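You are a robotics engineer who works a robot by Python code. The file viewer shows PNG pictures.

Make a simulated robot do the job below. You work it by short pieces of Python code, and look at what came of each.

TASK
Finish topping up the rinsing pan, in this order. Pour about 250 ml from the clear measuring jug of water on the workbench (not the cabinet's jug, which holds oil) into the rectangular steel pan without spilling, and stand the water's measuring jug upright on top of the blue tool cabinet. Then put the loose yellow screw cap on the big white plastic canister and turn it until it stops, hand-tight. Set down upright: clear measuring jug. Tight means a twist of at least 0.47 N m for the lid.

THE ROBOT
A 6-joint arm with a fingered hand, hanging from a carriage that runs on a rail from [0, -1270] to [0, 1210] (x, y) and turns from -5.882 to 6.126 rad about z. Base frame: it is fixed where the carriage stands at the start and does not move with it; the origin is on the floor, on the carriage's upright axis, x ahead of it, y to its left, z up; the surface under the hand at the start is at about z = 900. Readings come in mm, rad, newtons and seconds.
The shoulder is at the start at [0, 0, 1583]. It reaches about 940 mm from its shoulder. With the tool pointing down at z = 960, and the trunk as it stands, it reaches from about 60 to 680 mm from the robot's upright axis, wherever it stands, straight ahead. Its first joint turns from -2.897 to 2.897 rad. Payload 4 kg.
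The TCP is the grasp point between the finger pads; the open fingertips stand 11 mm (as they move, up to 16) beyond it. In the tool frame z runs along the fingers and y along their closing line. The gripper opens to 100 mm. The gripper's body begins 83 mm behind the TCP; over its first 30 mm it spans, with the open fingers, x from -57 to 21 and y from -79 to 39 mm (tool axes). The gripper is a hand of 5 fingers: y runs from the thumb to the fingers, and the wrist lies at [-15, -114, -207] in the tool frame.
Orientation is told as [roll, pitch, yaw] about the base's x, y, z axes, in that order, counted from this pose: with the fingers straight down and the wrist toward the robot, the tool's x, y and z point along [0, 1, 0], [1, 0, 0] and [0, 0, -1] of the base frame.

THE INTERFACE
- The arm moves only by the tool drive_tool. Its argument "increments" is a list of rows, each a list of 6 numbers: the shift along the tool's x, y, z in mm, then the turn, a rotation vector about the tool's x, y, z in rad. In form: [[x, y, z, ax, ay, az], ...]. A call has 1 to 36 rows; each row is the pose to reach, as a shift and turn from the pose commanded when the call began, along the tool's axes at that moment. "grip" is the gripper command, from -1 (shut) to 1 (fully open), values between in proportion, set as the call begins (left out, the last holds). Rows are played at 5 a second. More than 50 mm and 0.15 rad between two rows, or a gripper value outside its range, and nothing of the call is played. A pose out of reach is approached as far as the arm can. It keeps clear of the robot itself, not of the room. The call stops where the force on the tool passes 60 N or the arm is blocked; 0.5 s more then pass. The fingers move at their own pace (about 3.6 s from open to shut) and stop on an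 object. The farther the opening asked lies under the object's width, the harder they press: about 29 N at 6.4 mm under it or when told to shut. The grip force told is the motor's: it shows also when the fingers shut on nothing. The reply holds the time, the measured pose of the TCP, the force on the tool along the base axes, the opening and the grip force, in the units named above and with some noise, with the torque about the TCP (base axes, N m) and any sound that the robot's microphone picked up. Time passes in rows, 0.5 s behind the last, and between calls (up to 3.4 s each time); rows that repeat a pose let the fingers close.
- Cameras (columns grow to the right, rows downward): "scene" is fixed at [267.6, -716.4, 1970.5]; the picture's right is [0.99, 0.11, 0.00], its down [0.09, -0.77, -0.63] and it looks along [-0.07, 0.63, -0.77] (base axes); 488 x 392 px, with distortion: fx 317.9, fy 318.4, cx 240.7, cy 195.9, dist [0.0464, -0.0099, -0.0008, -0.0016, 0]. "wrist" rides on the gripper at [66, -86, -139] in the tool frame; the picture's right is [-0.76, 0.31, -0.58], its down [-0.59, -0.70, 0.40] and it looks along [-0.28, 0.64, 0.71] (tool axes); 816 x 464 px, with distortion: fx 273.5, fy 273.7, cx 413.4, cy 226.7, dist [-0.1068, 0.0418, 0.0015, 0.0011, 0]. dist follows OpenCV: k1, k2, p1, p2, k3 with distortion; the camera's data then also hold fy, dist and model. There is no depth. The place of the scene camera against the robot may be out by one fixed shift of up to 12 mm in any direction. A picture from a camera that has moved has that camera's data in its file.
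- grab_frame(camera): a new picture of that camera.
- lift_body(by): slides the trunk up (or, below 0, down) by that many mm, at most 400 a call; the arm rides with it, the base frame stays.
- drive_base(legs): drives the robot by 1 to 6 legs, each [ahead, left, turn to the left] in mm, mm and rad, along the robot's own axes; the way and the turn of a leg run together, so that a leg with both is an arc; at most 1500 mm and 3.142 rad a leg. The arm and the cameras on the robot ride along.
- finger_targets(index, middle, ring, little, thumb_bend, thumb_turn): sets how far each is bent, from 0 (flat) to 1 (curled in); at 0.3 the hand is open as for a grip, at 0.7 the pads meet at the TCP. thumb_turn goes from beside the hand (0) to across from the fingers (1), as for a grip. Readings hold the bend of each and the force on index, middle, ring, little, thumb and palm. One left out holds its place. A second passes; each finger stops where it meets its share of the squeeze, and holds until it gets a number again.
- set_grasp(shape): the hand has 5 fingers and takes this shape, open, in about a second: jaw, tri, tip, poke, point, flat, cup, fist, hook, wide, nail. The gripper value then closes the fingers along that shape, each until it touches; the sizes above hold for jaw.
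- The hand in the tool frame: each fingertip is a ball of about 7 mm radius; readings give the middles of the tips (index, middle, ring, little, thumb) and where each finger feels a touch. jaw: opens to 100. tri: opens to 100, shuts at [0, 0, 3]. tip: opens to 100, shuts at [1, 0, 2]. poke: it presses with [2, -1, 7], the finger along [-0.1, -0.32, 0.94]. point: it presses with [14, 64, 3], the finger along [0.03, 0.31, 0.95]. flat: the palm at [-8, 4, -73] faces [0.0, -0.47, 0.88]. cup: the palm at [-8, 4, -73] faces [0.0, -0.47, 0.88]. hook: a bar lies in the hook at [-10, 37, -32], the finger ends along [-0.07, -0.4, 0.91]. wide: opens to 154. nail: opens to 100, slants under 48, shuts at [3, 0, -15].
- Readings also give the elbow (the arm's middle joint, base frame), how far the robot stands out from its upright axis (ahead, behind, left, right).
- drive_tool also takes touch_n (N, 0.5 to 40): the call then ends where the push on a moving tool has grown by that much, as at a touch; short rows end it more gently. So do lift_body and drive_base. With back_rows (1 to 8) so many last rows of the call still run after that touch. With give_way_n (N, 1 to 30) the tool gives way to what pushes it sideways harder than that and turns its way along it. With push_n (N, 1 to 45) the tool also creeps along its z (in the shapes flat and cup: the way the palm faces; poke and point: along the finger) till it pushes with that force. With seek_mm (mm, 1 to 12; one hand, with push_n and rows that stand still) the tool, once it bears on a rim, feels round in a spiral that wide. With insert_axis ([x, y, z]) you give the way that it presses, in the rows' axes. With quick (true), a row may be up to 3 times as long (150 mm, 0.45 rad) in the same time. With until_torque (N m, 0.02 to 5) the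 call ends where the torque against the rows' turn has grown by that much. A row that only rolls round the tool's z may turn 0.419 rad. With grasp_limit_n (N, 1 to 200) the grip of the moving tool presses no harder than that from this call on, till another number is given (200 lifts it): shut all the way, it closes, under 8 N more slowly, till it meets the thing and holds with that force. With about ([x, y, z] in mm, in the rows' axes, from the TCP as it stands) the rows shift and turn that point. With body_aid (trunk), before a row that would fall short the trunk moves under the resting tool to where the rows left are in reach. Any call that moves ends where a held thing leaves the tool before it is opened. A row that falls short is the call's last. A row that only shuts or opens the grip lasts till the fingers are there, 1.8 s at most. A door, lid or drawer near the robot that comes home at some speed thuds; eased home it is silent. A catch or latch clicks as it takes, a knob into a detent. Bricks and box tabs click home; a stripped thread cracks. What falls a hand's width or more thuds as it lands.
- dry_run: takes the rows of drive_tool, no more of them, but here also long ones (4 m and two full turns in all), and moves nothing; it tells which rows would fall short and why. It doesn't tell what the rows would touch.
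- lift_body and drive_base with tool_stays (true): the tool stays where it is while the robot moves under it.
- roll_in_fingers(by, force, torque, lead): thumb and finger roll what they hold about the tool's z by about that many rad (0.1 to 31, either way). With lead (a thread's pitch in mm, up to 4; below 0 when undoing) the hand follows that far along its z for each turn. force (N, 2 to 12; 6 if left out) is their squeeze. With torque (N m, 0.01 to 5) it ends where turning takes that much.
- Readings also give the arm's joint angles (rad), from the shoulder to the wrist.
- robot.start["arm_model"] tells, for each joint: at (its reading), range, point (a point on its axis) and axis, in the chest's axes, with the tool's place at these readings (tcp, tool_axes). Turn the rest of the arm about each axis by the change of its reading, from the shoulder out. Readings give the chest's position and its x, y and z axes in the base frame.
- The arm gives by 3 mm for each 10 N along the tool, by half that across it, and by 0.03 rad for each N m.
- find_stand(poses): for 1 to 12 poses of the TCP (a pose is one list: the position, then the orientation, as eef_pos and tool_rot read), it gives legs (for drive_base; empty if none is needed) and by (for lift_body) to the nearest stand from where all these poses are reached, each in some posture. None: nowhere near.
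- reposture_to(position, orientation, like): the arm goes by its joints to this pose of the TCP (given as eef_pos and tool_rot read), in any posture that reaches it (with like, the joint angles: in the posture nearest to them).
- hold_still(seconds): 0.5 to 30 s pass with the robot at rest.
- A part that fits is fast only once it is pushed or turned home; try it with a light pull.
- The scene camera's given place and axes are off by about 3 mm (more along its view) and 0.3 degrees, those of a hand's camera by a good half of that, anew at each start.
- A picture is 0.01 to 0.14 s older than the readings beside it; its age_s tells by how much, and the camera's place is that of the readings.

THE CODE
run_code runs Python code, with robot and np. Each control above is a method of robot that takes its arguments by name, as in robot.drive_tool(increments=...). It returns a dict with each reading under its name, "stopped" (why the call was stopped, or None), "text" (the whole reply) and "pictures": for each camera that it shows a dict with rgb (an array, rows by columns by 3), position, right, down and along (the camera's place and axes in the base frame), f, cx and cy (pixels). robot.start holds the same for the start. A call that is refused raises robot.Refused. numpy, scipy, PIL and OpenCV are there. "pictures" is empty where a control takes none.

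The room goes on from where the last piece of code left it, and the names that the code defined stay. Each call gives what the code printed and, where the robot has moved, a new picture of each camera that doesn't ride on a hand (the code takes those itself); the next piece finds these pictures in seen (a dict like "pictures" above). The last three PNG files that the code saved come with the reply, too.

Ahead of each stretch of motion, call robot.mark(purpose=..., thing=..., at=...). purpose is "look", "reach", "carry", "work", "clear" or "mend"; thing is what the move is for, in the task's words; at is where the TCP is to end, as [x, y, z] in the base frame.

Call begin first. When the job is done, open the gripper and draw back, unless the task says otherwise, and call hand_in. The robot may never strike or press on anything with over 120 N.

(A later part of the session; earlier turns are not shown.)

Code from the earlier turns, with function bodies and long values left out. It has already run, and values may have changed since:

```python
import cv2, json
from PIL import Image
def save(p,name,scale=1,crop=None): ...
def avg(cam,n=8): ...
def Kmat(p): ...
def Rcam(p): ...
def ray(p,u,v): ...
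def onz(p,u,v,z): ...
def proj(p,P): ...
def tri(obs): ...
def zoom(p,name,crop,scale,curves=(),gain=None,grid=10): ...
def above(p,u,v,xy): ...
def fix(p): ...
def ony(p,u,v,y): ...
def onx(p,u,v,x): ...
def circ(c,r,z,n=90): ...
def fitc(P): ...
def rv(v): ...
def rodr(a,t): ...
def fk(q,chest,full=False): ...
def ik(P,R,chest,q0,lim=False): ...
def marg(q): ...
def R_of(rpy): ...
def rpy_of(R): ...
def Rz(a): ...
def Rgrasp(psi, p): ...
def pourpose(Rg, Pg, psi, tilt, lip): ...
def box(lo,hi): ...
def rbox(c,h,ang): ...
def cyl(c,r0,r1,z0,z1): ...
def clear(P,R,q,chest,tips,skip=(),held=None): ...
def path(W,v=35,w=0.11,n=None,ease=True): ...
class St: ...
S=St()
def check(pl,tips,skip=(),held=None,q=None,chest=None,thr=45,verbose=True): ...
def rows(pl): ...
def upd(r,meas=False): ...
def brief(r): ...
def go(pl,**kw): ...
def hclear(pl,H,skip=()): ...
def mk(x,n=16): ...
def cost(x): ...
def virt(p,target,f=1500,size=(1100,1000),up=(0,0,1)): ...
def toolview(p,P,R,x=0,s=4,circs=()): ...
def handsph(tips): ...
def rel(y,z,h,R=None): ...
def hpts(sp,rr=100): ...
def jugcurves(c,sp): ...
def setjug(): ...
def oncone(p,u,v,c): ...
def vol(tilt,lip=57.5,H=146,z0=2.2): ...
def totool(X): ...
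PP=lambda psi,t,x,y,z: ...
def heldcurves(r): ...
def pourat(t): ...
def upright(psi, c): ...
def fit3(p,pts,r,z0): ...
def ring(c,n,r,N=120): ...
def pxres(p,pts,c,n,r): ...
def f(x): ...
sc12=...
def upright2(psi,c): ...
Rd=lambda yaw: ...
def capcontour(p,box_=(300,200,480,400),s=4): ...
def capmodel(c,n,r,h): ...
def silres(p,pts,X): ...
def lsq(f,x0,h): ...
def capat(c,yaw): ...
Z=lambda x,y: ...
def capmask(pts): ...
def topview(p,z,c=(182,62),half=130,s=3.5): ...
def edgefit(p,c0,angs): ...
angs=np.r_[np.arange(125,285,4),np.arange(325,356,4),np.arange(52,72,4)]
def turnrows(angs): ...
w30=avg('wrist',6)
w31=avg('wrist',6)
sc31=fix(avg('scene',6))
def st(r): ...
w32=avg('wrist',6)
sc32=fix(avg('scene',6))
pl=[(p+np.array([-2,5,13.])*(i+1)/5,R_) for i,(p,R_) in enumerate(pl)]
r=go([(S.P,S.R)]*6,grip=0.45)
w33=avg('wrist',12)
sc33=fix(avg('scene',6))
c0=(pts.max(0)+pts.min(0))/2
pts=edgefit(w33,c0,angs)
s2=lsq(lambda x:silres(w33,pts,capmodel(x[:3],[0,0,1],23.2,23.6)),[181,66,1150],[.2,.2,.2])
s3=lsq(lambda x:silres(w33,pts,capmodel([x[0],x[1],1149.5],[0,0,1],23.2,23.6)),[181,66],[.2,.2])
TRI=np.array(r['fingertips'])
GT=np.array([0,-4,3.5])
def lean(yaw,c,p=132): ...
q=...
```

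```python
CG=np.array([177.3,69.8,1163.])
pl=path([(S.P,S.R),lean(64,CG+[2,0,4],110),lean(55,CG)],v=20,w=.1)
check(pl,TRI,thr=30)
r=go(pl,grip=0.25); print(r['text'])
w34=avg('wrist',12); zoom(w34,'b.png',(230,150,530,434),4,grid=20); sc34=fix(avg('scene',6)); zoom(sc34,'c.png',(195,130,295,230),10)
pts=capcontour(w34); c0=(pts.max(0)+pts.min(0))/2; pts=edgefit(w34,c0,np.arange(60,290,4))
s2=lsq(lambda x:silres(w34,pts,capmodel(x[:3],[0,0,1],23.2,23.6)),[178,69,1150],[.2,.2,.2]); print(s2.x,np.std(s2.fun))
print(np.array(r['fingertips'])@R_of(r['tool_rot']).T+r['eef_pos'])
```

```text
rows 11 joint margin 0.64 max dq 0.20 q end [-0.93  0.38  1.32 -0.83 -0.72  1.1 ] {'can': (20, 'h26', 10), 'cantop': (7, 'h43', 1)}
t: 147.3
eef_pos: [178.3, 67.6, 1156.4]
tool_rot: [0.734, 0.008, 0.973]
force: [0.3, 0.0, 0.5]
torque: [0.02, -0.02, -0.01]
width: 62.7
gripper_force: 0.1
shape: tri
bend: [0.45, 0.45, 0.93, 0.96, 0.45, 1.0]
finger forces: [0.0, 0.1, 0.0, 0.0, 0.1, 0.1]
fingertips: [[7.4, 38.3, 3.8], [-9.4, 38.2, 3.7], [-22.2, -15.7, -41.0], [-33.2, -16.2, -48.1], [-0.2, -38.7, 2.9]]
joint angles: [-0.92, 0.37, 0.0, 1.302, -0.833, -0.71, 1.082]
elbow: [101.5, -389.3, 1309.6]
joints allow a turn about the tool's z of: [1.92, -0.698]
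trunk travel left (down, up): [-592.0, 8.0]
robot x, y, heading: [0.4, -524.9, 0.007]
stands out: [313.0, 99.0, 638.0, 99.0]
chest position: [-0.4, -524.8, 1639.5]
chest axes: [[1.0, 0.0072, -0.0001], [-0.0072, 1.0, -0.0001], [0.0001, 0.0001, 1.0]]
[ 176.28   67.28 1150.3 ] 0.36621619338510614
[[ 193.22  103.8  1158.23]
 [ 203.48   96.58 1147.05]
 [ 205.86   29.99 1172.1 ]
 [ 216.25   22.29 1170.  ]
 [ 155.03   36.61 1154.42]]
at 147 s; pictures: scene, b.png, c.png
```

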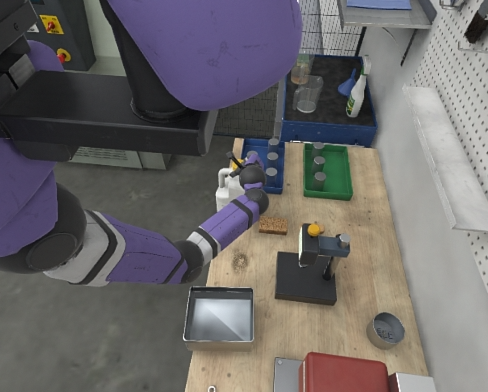

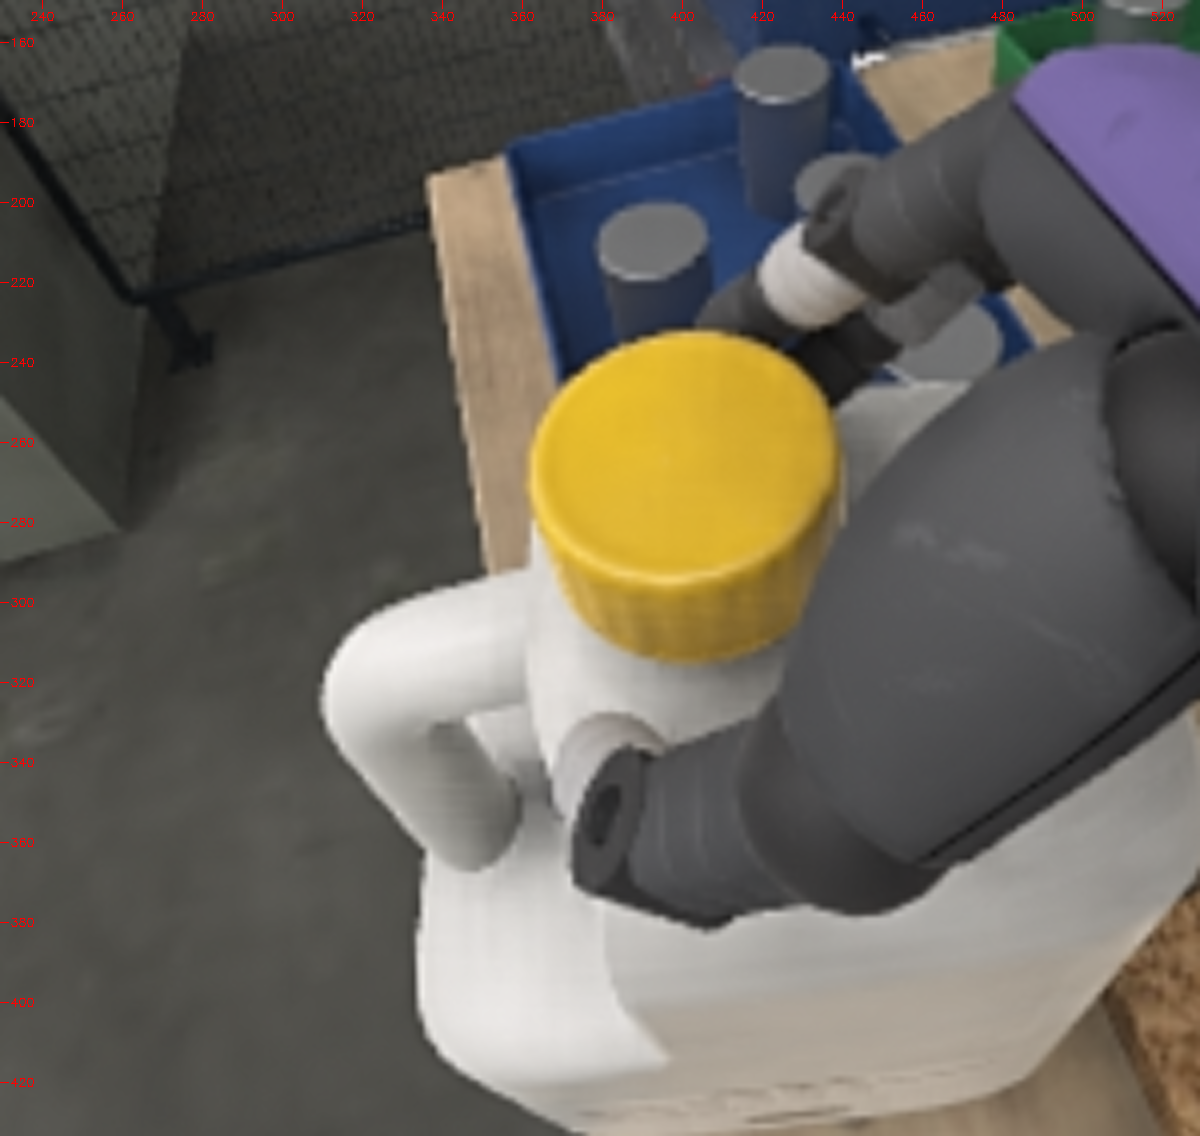

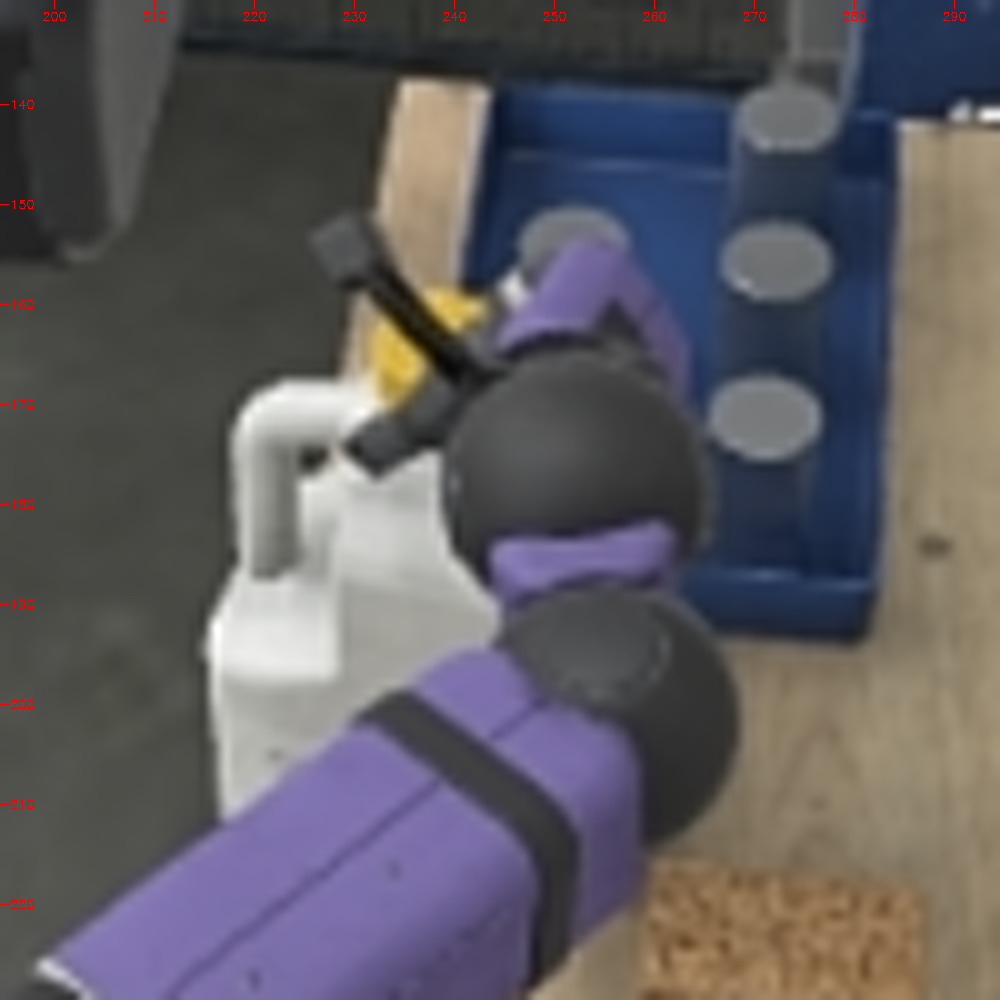

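```python
upd(r,meas=True); CG=np.array([177.,69.2,1163.])
r=go(path([(S.P,S.R),lean(55,CG)],n=3),grip=0.12); st(r); print(S.P)
tips=np.array(r['fingertips'])@R_of(r['tool_rot']).T+r['eef_pos']; print(tips)
if np.linalg.norm(S.P-r['eef_pos'])<2.5:
    r=go([(S.P,S.R)]*9,grip=-1); print(r['text'])
w35=avg('wrist',8); zoom(w35,'b.png',(230,150,530,434),4,grid=20); sc35=fix(avg('scene',6)); zoom(sc35,'c.png',(195,130,295,230),10)
```

```text
None [181.6, 70.2, 1164.3] 55.2 F [0.4, 0.2, -0.2] T [-0.01, 0.02, -0.02] [0.0, 0.0, 0.0, 0.1, 0.0, 0.1] [[9.6, 34.8, 4.6], [-8.5, 35.3, 3.8], [-0.1, -36.4, 2.4]] None
[ 181.21   71.13 1165.6 ]
[[ 193.05  104.61 1167.31]
 [ 204.86   97.04 1155.84]
 [ 208.48   30.7  1179.79]
 [ 219.03   24.48 1177.99]
 [ 159.59   41.17 1162.41]]
t: 151.0
eef_pos: [181.3, 69.8, 1164.0]
tool_rot: [0.73, 0.0, 0.964]
force: [0.6, -0.3, 0.2]
mean force: [0.39, -0.09, -0.02]
torque: [-0.07, 0.02, 0.0]
width: 32.8
gripper_force: 28.7
shape: tri
bend: [0.55, 0.57, 1.0, 1.0, 0.55, 1.0]
finger forces: [14.9, 13.3, 0.0, 0.2, 28.9, 0.0]
fingertips: [[9.3, 24.5, 4.4], [-9.5, 24.2, 3.4], [-23.5, -20.2, -54.2], [-32.0, -17.4, -63.2], [-0.3, -29.2, 2.8]]
touch: [[8.4, 21.2, 3.1], [-7.6, 19.7, 4.7], -, -, [0.4, -25.0, 2.9]]
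joint angles: [-0.923, 0.375, 0.0, 1.321, -0.833, -0.724, 1.094]
elbow: [101.2, -387.9, 1307.5]
joints allow a turn about the tool's z of: [1.92, -0.698]
trunk travel left (down, up): [-592.0, 8.0]
robot x, y, heading: [0.4, -524.9, 0.007]
stands out: [313.0, 99.0, 630.0, 99.0]
chest position: [-0.3, -524.7, 1639.5]
chest axes: [[1.0, 0.0072, 0.0], [-0.0072, 1.0, 0.0], [0.0, 0.0, 1.0]]
at 151 s; pictures: scene, b.png, c.png
```

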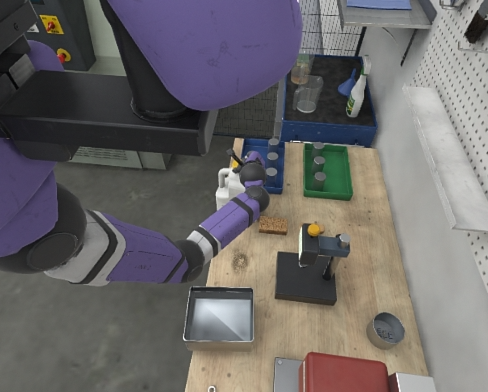

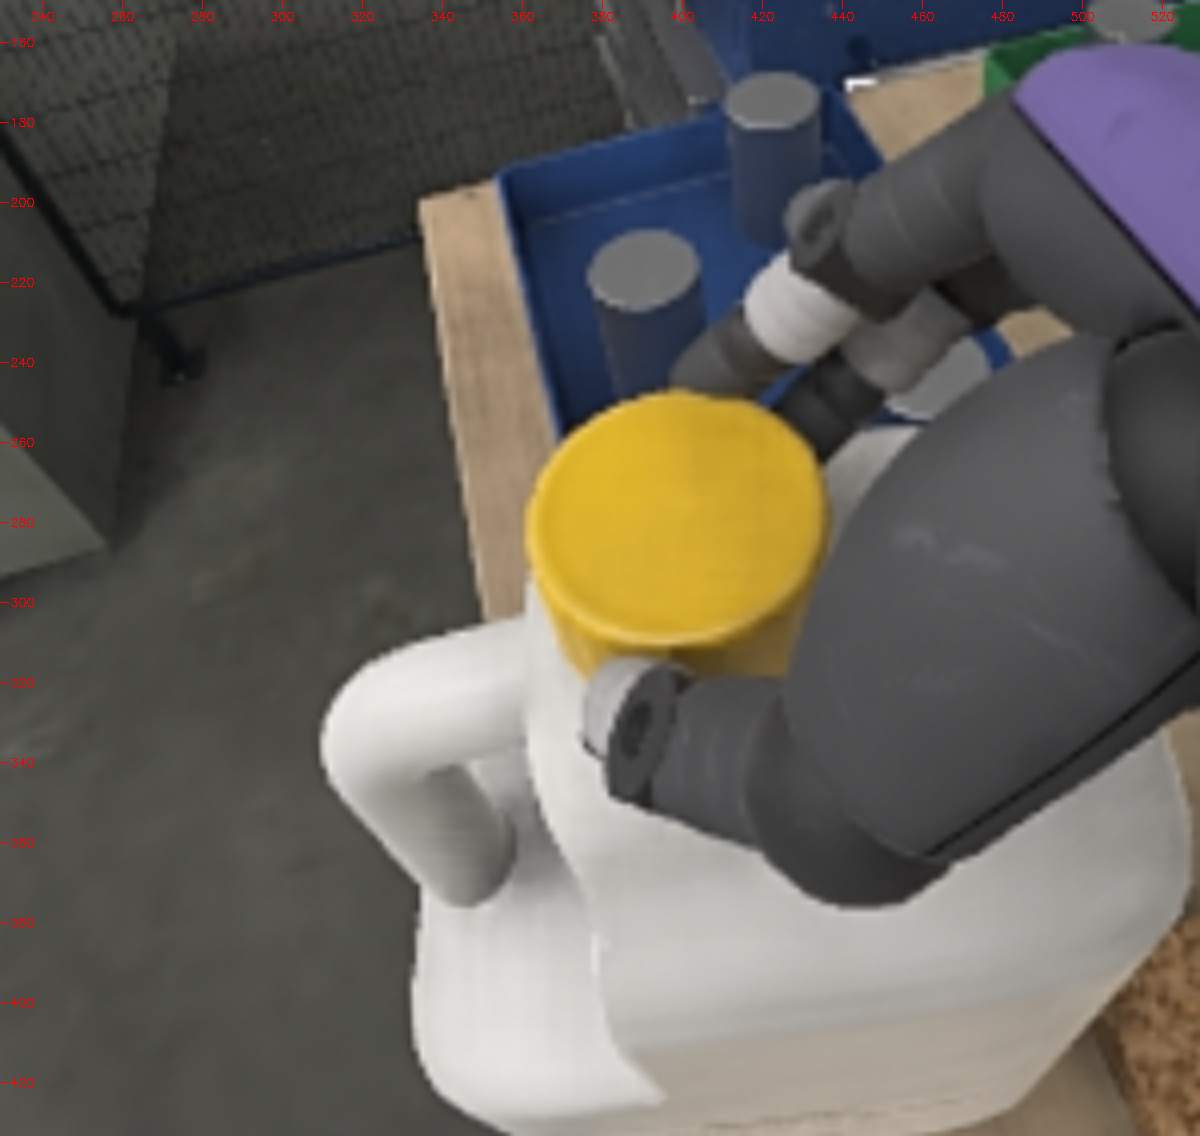

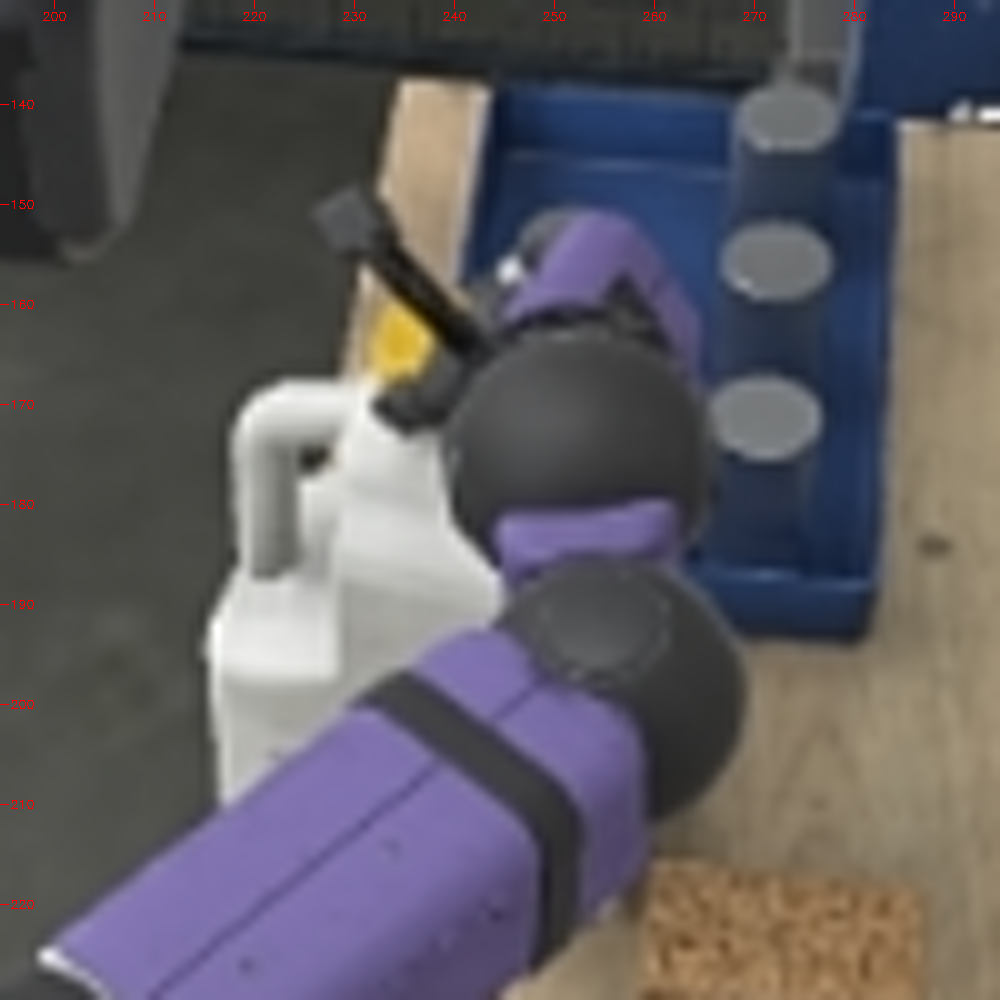

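```python
robot.mark(purpose='work',thing='yellow screw cap',at=[181,70,1163])
CT=np.array([0,-2.,3.5])
def step(d,ang,n=5,**kw):
    pl=turnrows(np.linspace(0,ang,n+1)[1:]); pl=[(p+np.array(d,float)*(i+1)/n,R_) for i,(p,R_) in enumerate(pl)]
    r=go(pl,**kw); st(r); return r
r=step([0,-2,-9],-3,5)
sc36=fix(avg('scene',6)); zoom(sc36,'c.png',(195,150,295,250),10)
```

```text
None [180.7, 69.3, 1162.8] 52.7 F [-3.6, -2.2, 17.7] T [-0.14, 0.15, 0.31] [14.5, 11.2, 0.1, 0.0, 31.9, 0.0] [[9.3, 24.5, 4.4], [-8.4, 23.9, 2.7], [-0.3, -29.9, 3.9]] None
at 152 s; pictures: scene, c.png
```

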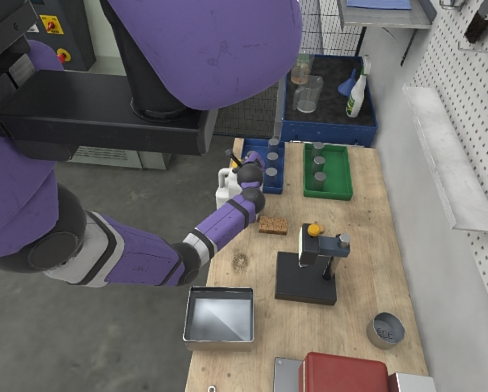

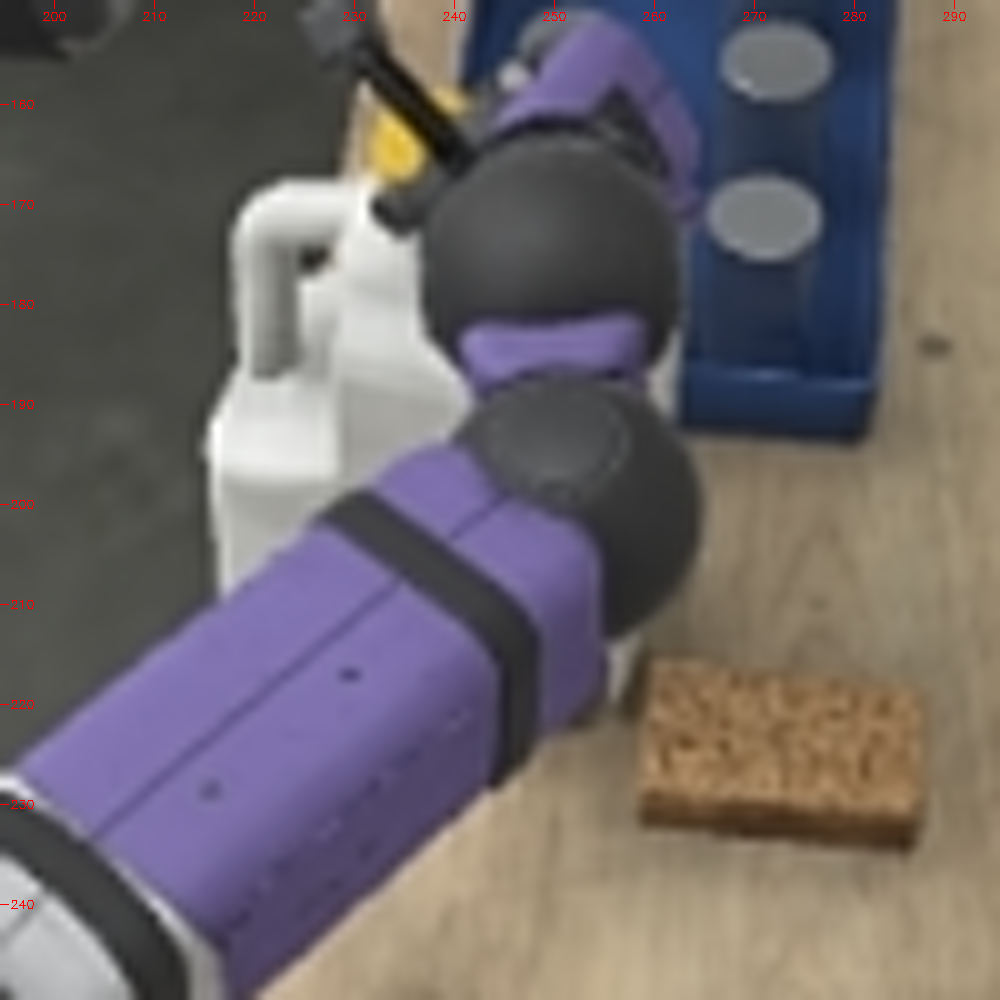

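```python
w36=avg('wrist',8)
r=step([-3,-2.3,-4.5],-3.5,5)
sc37=fix(avg('scene',6)); zoom(sc37,'c.png',(195,150,295,250),10); w37=avg('wrist',8)
Image.fromarray(np.concatenate([topview(p,1125) for p in (w35,w37)],1)).save('a.png')
```

```text
None [180.1, 68.5, 1162.6] 49.6 F [0.9, 1.0, 19.3] T [-0.17, 0.14, 0.49] [18.0, 14.2, 0.1, 0.0, 32.4, 0.1] [[10.2, 26.3, 3.5], [-7.9, 24.9, 3.7], [-0.4, -29.4, 2.1]] None
at 153 s; pictures: scene, c.png, a.png
```

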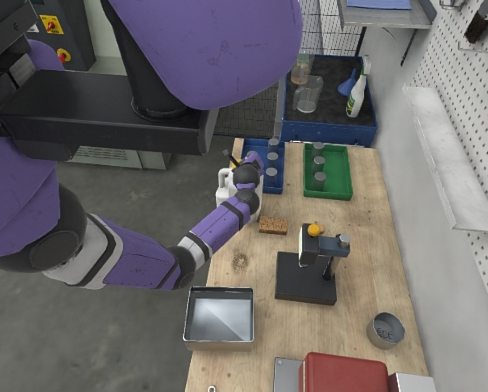

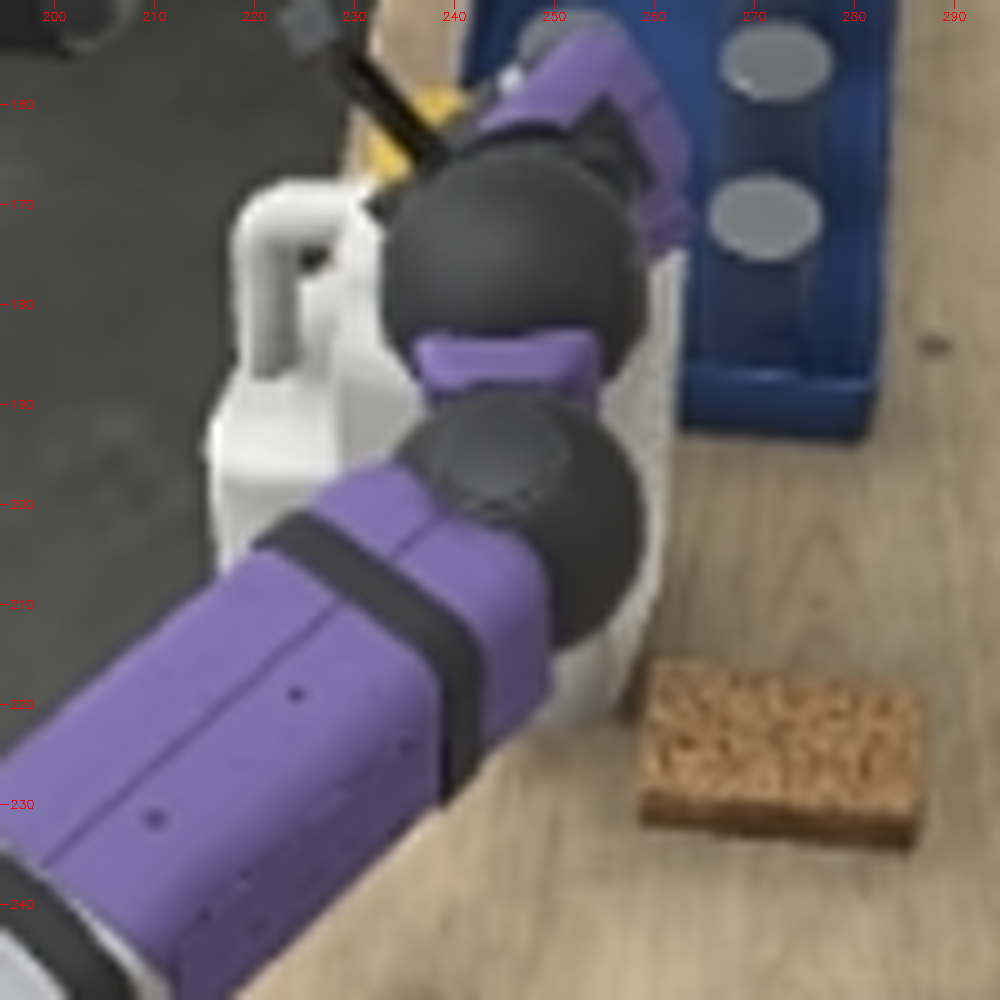

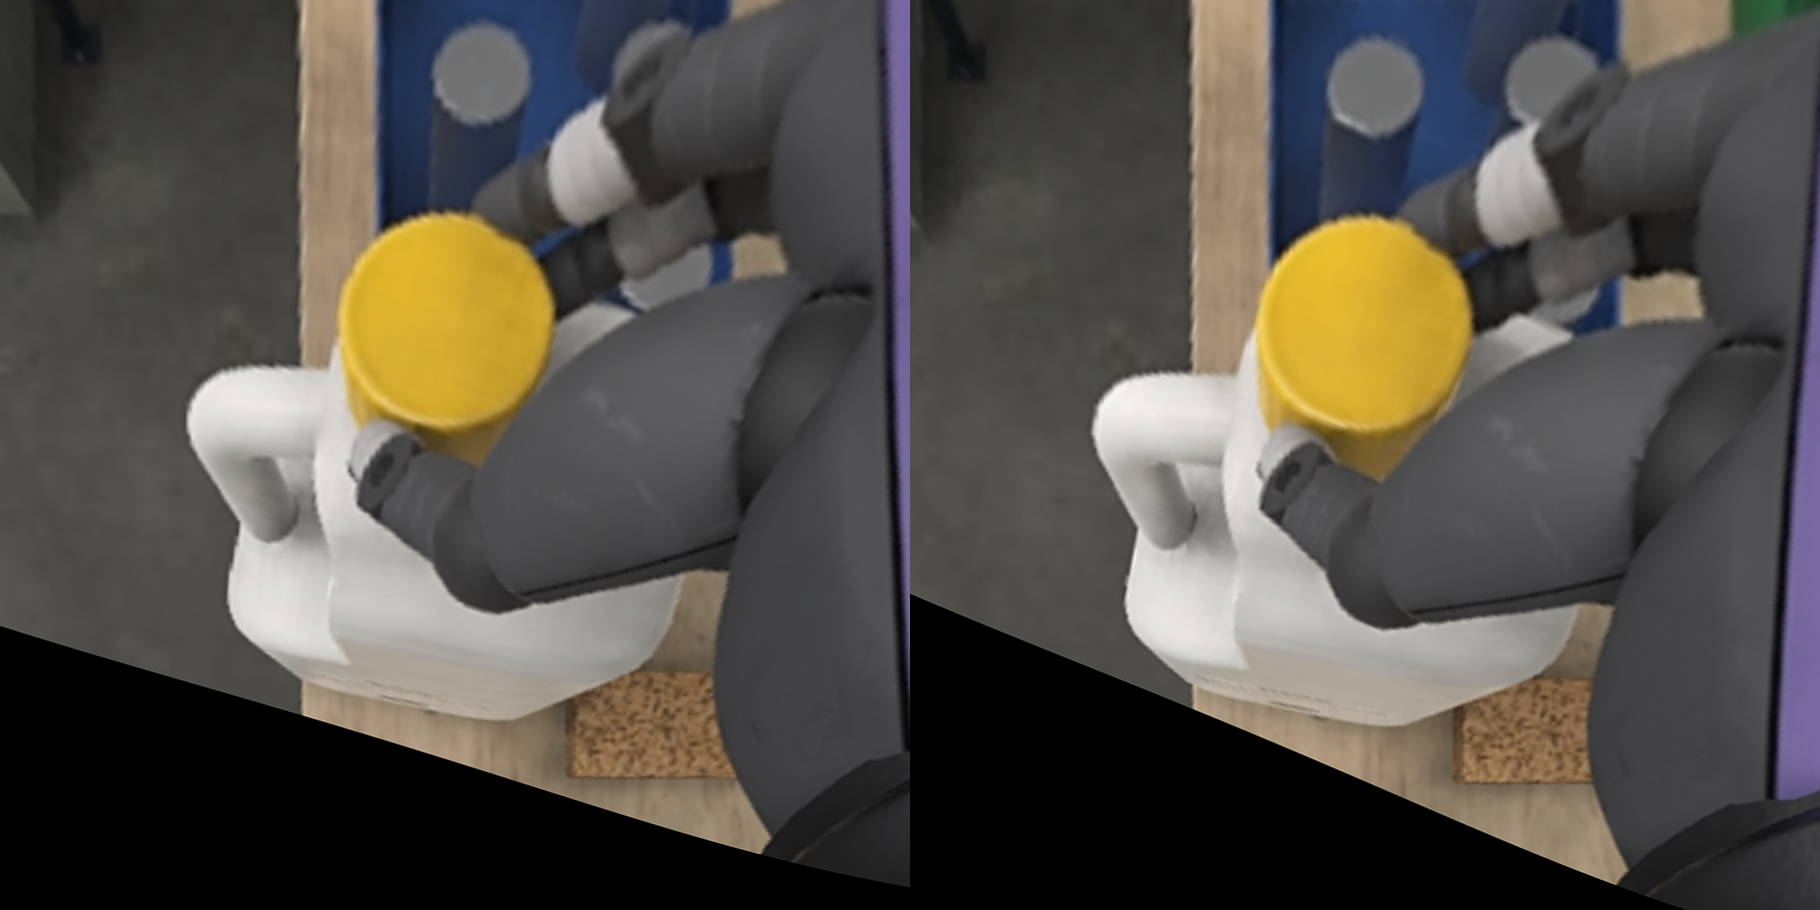

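```python
for i in range(3):
    F=np.array(r['force']); dz=np.clip((24-F[2])/2.2,-1,2.5)
    r=step([.3*F[0]-.15*dz,.3*F[1]-.3*dz,-dz],-4,4)
    if r['torque'][2]>=0.62 or r['stopped'] or np.hypot(*r['force'][:2])>5: break
print(r['text'])
sc38=fix(avg('scene',6)); zoom(sc38,'c.png',(195,150,295,250),10); w38=avg('wrist',8)
Image.fromarray(np.concatenate([topview(p,1125) for p in (w37,w38)],1)).save('a.png')
```

```text
None [179.6, 68.2, 1162.2] 45.8 F [-1.6, -1.6, 26.3] T [-0.24, 0.16, 0.66] [18.1, 13.5, 0.0, 0.0, 35.9, 0.0] [[10.2, 26.3, 3.5], [-7.9, 24.9, 3.7], [-2.1, -28.3, 1.8]] None
t: 154.5
eef_pos: [179.6, 68.2, 1162.2]
tool_rot: [0.741, -0.01, 0.8]
force: [-1.6, -1.6, 26.3]
torque: [-0.24, 0.16, 0.66]
width: 33.9
gripper_force: 29.0
shape: tri
bend: [0.54, 0.55, 1.0, 1.0, 0.58, 1.0]
finger forces: [18.1, 13.5, 0.0, 0.0, 35.9, 0.0]
fingertips: [[10.2, 26.3, 3.5], [-7.9, 24.9, 3.7], [-23.5, -20.2, -54.2], [-32.0, -17.4, -63.2], [-2.1, -28.3, 1.8]]
touch: [[9.9, 23.6, -0.7], [-6.6, 20.7, 4.4], -, -, [-0.6, -24.3, 2.2]]
joint angles: [-0.995, 0.271, 0.0, 1.454, -0.59, -0.756, 1.086]
elbow: [70.0, -410.7, 1289.8]
joints allow a turn about the tool's z of: [1.571, -1.047]
trunk travel left (down, up): [-592.0, 8.0]
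robot x, y, heading: [0.4, -524.9, 0.007]
stands out: [313.0, 98.0, 629.0, 97.0]
chest position: [0.8, -523.4, 1640.5]
chest axes: [[1.0, 0.0073, 0.0002], [-0.0073, 1.0, 0.0015], [-0.0002, -0.0015, 1.0]]
at 155 s; pictures: scene, c.png, a.png
```

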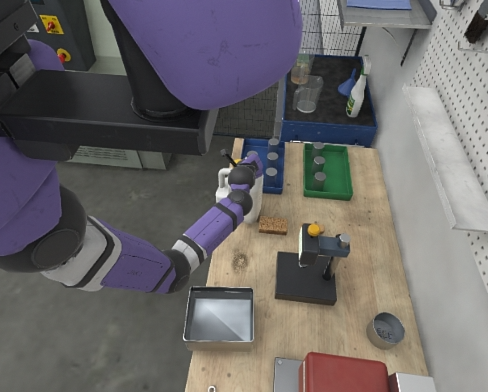

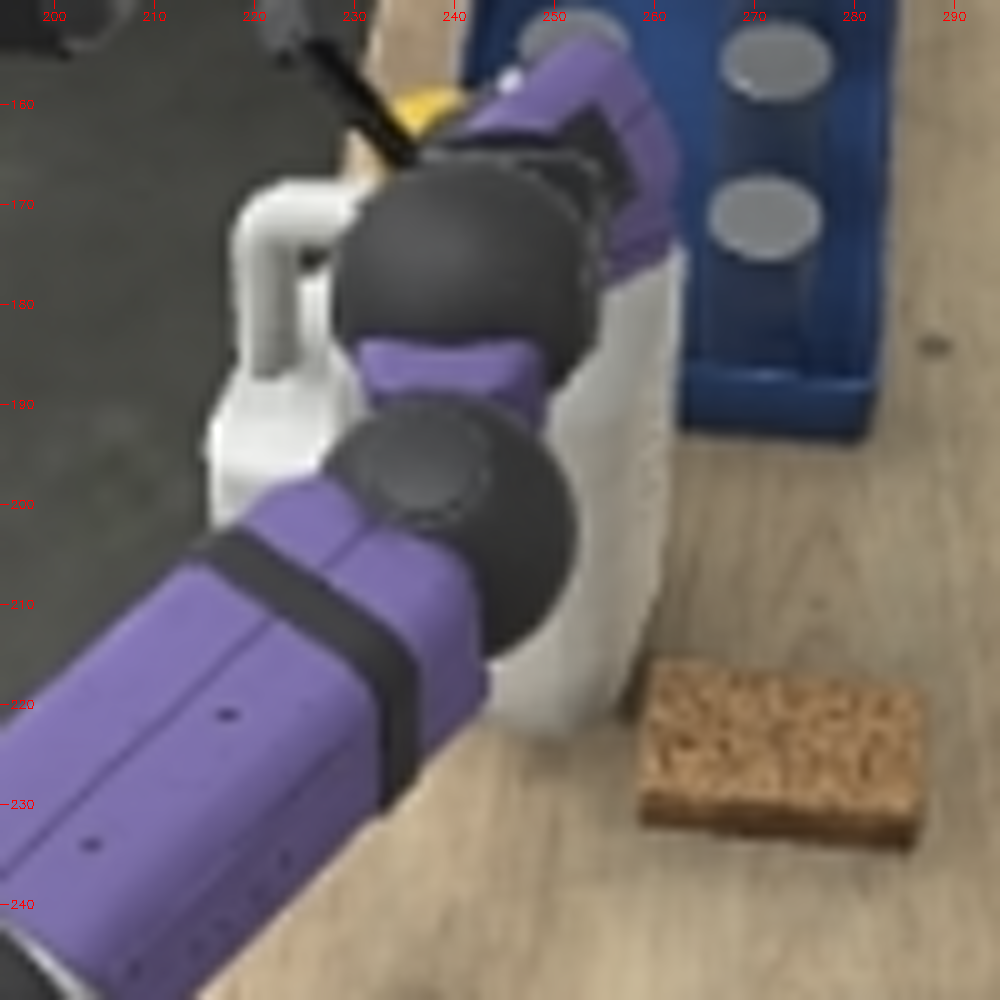

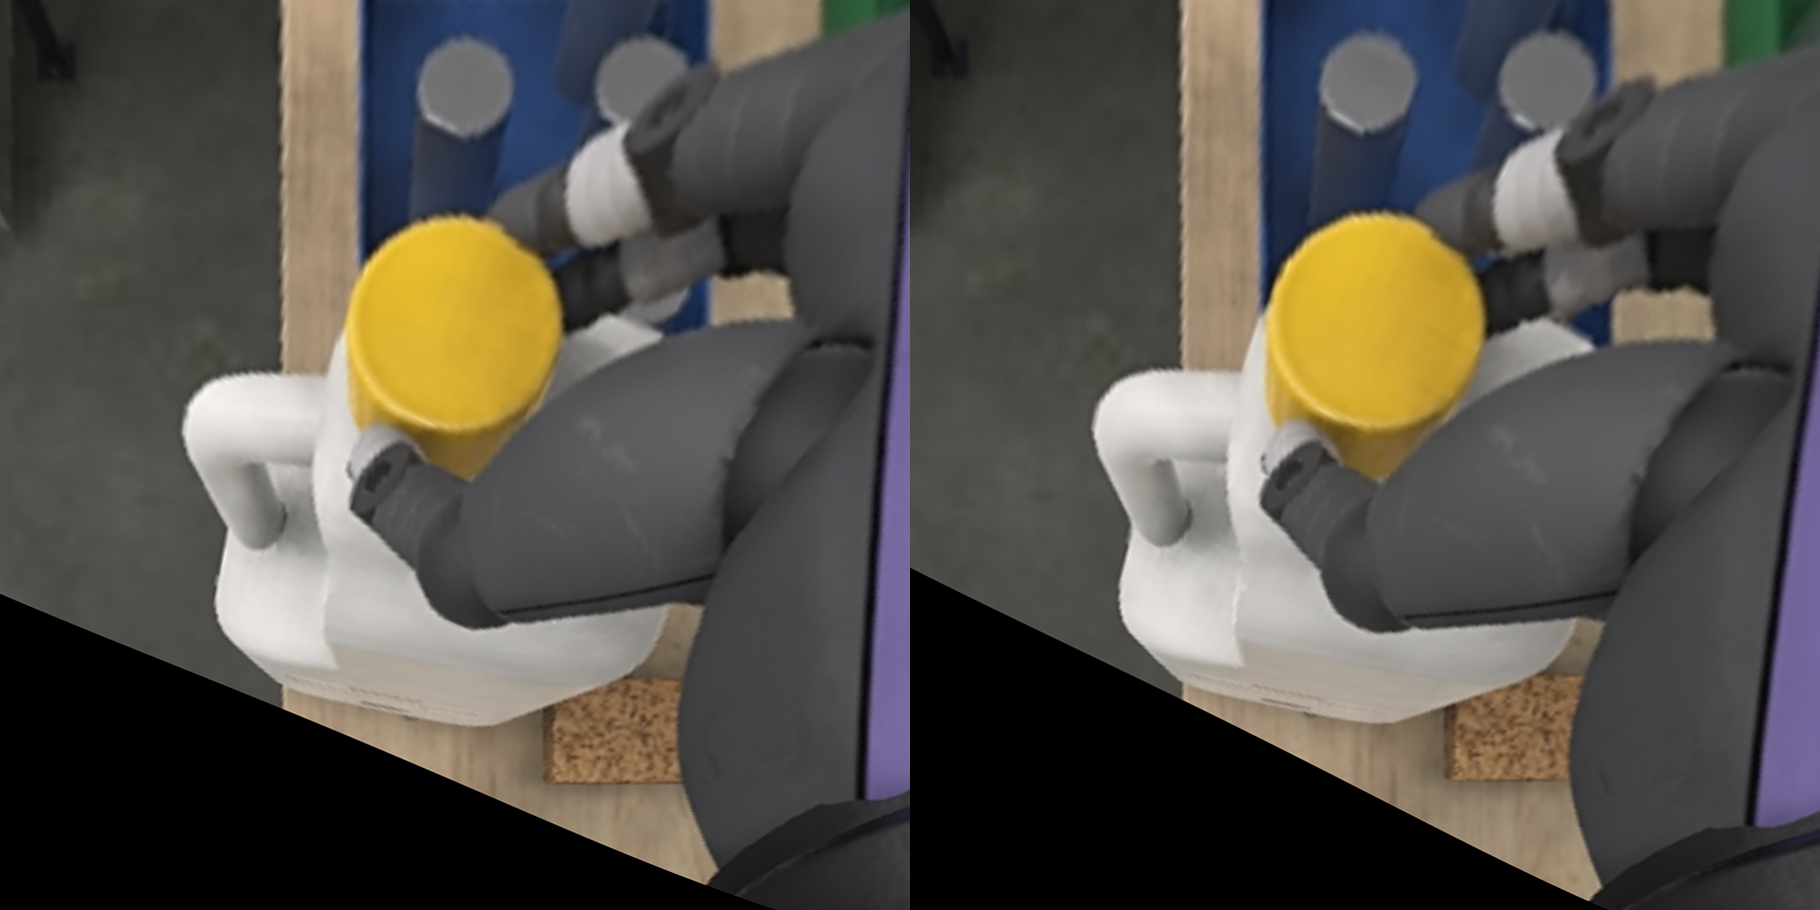

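```python
r=step([-.5,-.4,0],-2.5,3)
sc39=fix(avg('scene',6)); zoom(sc39,'c.png',(195,150,295,250),10)
print([l for l in r['text'].split('\n') if 'sound' in l or 'heard' in l or 'crack' in l], r['touch'])
```

```text
None [181.3, 70.1, 1163.3] 43.2 F [-1.7, -1.5, 24.6] T [-0.27, 0.23, 0.69] [18.6, 13.8, 0.0, 0.0, 36.2, 0.1] [[10.2, 26.3, 3.5], [-8.3, 26.0, 3.2], [-2.1, -28.3, 1.8]] None
[] [[9.8, 23.0, 0.2], [-6.6, 21.6, 5.3], None, None, [-1.7, -24.3, 1.6]]
at 155 s; pictures: scene, c.png
```

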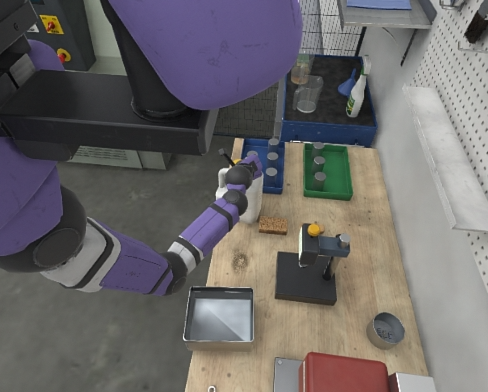

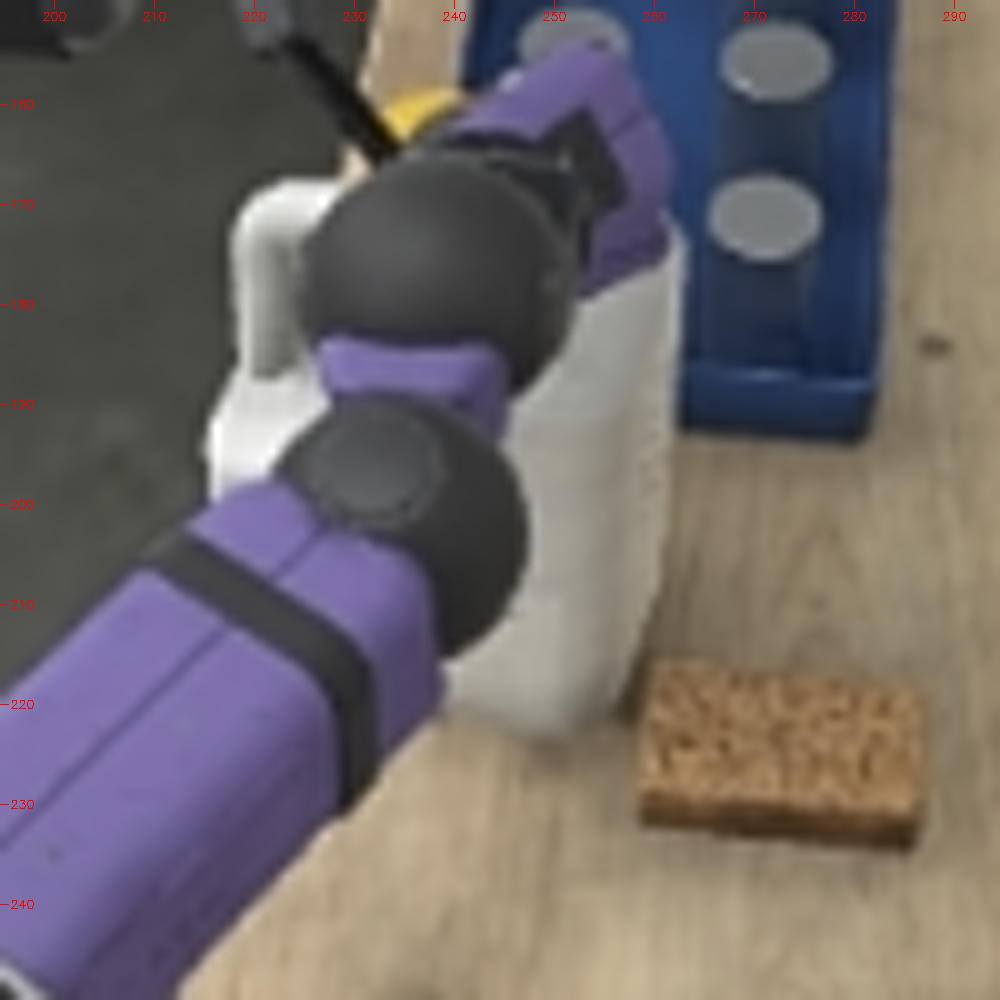

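```python
robot.mark(purpose='clear',thing='yellow screw cap',at=[130,-70,1240])
r=step([3,4.5,14],3.5,4)
r=go([(S.P+[0,0,1],S.R)]*6,grip=1); upd(r,meas=True); st(r)
pl=path([(S.P,S.R),(S.P+[8,-10,45],S.R),(np.array([150,-80,1245.]),Rgrasp(62,125))],v=25)
check(pl,np.array(r['fingertips']),thr=60)
if max(r['finger forces'])<1:
    r=go(pl); print(r['text'])
w40=avg('wrist',12); sc40=fix(avg('scene',12))
zoom(w40,'a.png',(0,0,816,464),2,grid=50)
Image.fromarray(cv2.resize(np.concatenate([sc12['rgb'][30:392,170:440],sc40['rgb'][30:392,170:440]],1),None,fx=3,fy=3,interpolation=cv2.INTER_CUBIC)).save('b.png')
v40=virt(w40,[177,69,1150],2500,(1000,700)); zoom(v40,'c.png',(0,0,1000,700),1,grid=50,curves=[ring([176.3,68,1150],[0,0,1],23.2,60),ring([176.3,68,1172.5],[0,0,1],23.2,60)])
```

```text
None [179.6, 68.4, 1164.8] 46.0 F [-2.1, -0.4, 3.1] T [-0.15, 0.08, 0.24] [15.2, 12.5, 0.0, 0.0, 30.4, 0.0] [[9.4, 26.4, 3.6], [-8.8, 25.4, 3.6], [-3.2, -27.8, 2.4]] None
None [180.1, 68.4, 1164.3] 45.3 F [0.1, 0.9, 0.2] T [-0.01, -0.01, 0.0] [0.0, 0.1, 0.0, 0.1, 0.1, 0.1] [[8.7, 55.6, 0.7], [-8.0, 57.5, 2.8], [0.3, -58.2, 3.3]] None
rows 10 joint margin -0.24 max dq 0.20 q end [-0.71  0.26  1.97 -1.71 -0.86  1.79] {'can': (26, 'h26', 0), 'cantop': (27, 'h31', 0)}
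t: 161.0
eef_pos: [167.4, -34.2, 1240.8]
tool_rot: [0.639, -0.004, 1.01]
force: [-1.0, -0.3, -0.5]
torque: [0.0, 0.03, -0.02]
width: 98.4
gripper_force: 0.0
shape: tri
bend: [0.3, 0.3, 0.94, 0.96, 0.27, 0.98]
finger forces: [0.0, 0.0, 0.0, 0.0, 0.0, 0.1]
fingertips: [[8.7, 55.6, 0.7], [-8.0, 57.5, 2.8], [-24.0, -17.5, -41.8], [-33.0, -15.7, -49.8], [0.3, -58.2, 3.3]]
joint angles: [-0.761, 0.29, 0.0, 1.834, -1.461, -0.913, 1.632]
elbow: [102.3, -427.2, 1296.1]
out of reach, approached as far as the arm can: row 8 (row 8: joint 4 at its end (1 is at the shoulder); short by 16.0 mm and 0.035 rad)
joints allow a turn about the tool's z of: [0.0, -0.349]
trunk travel left (down, up): [-592.0, 8.0]
robot x, y, heading: [0.4, -524.9, 0.007]
stands out: [336.0, 100.0, 552.0, 100.0]
chest position: [0.5, -524.0, 1639.0]
chest axes: [[1.0, 0.0073, 0.0], [-0.0073, 1.0, 0.0], [0.0, 0.0, 1.0]]
at 161 s; pictures: scene, a.png, b.png, c.png
```

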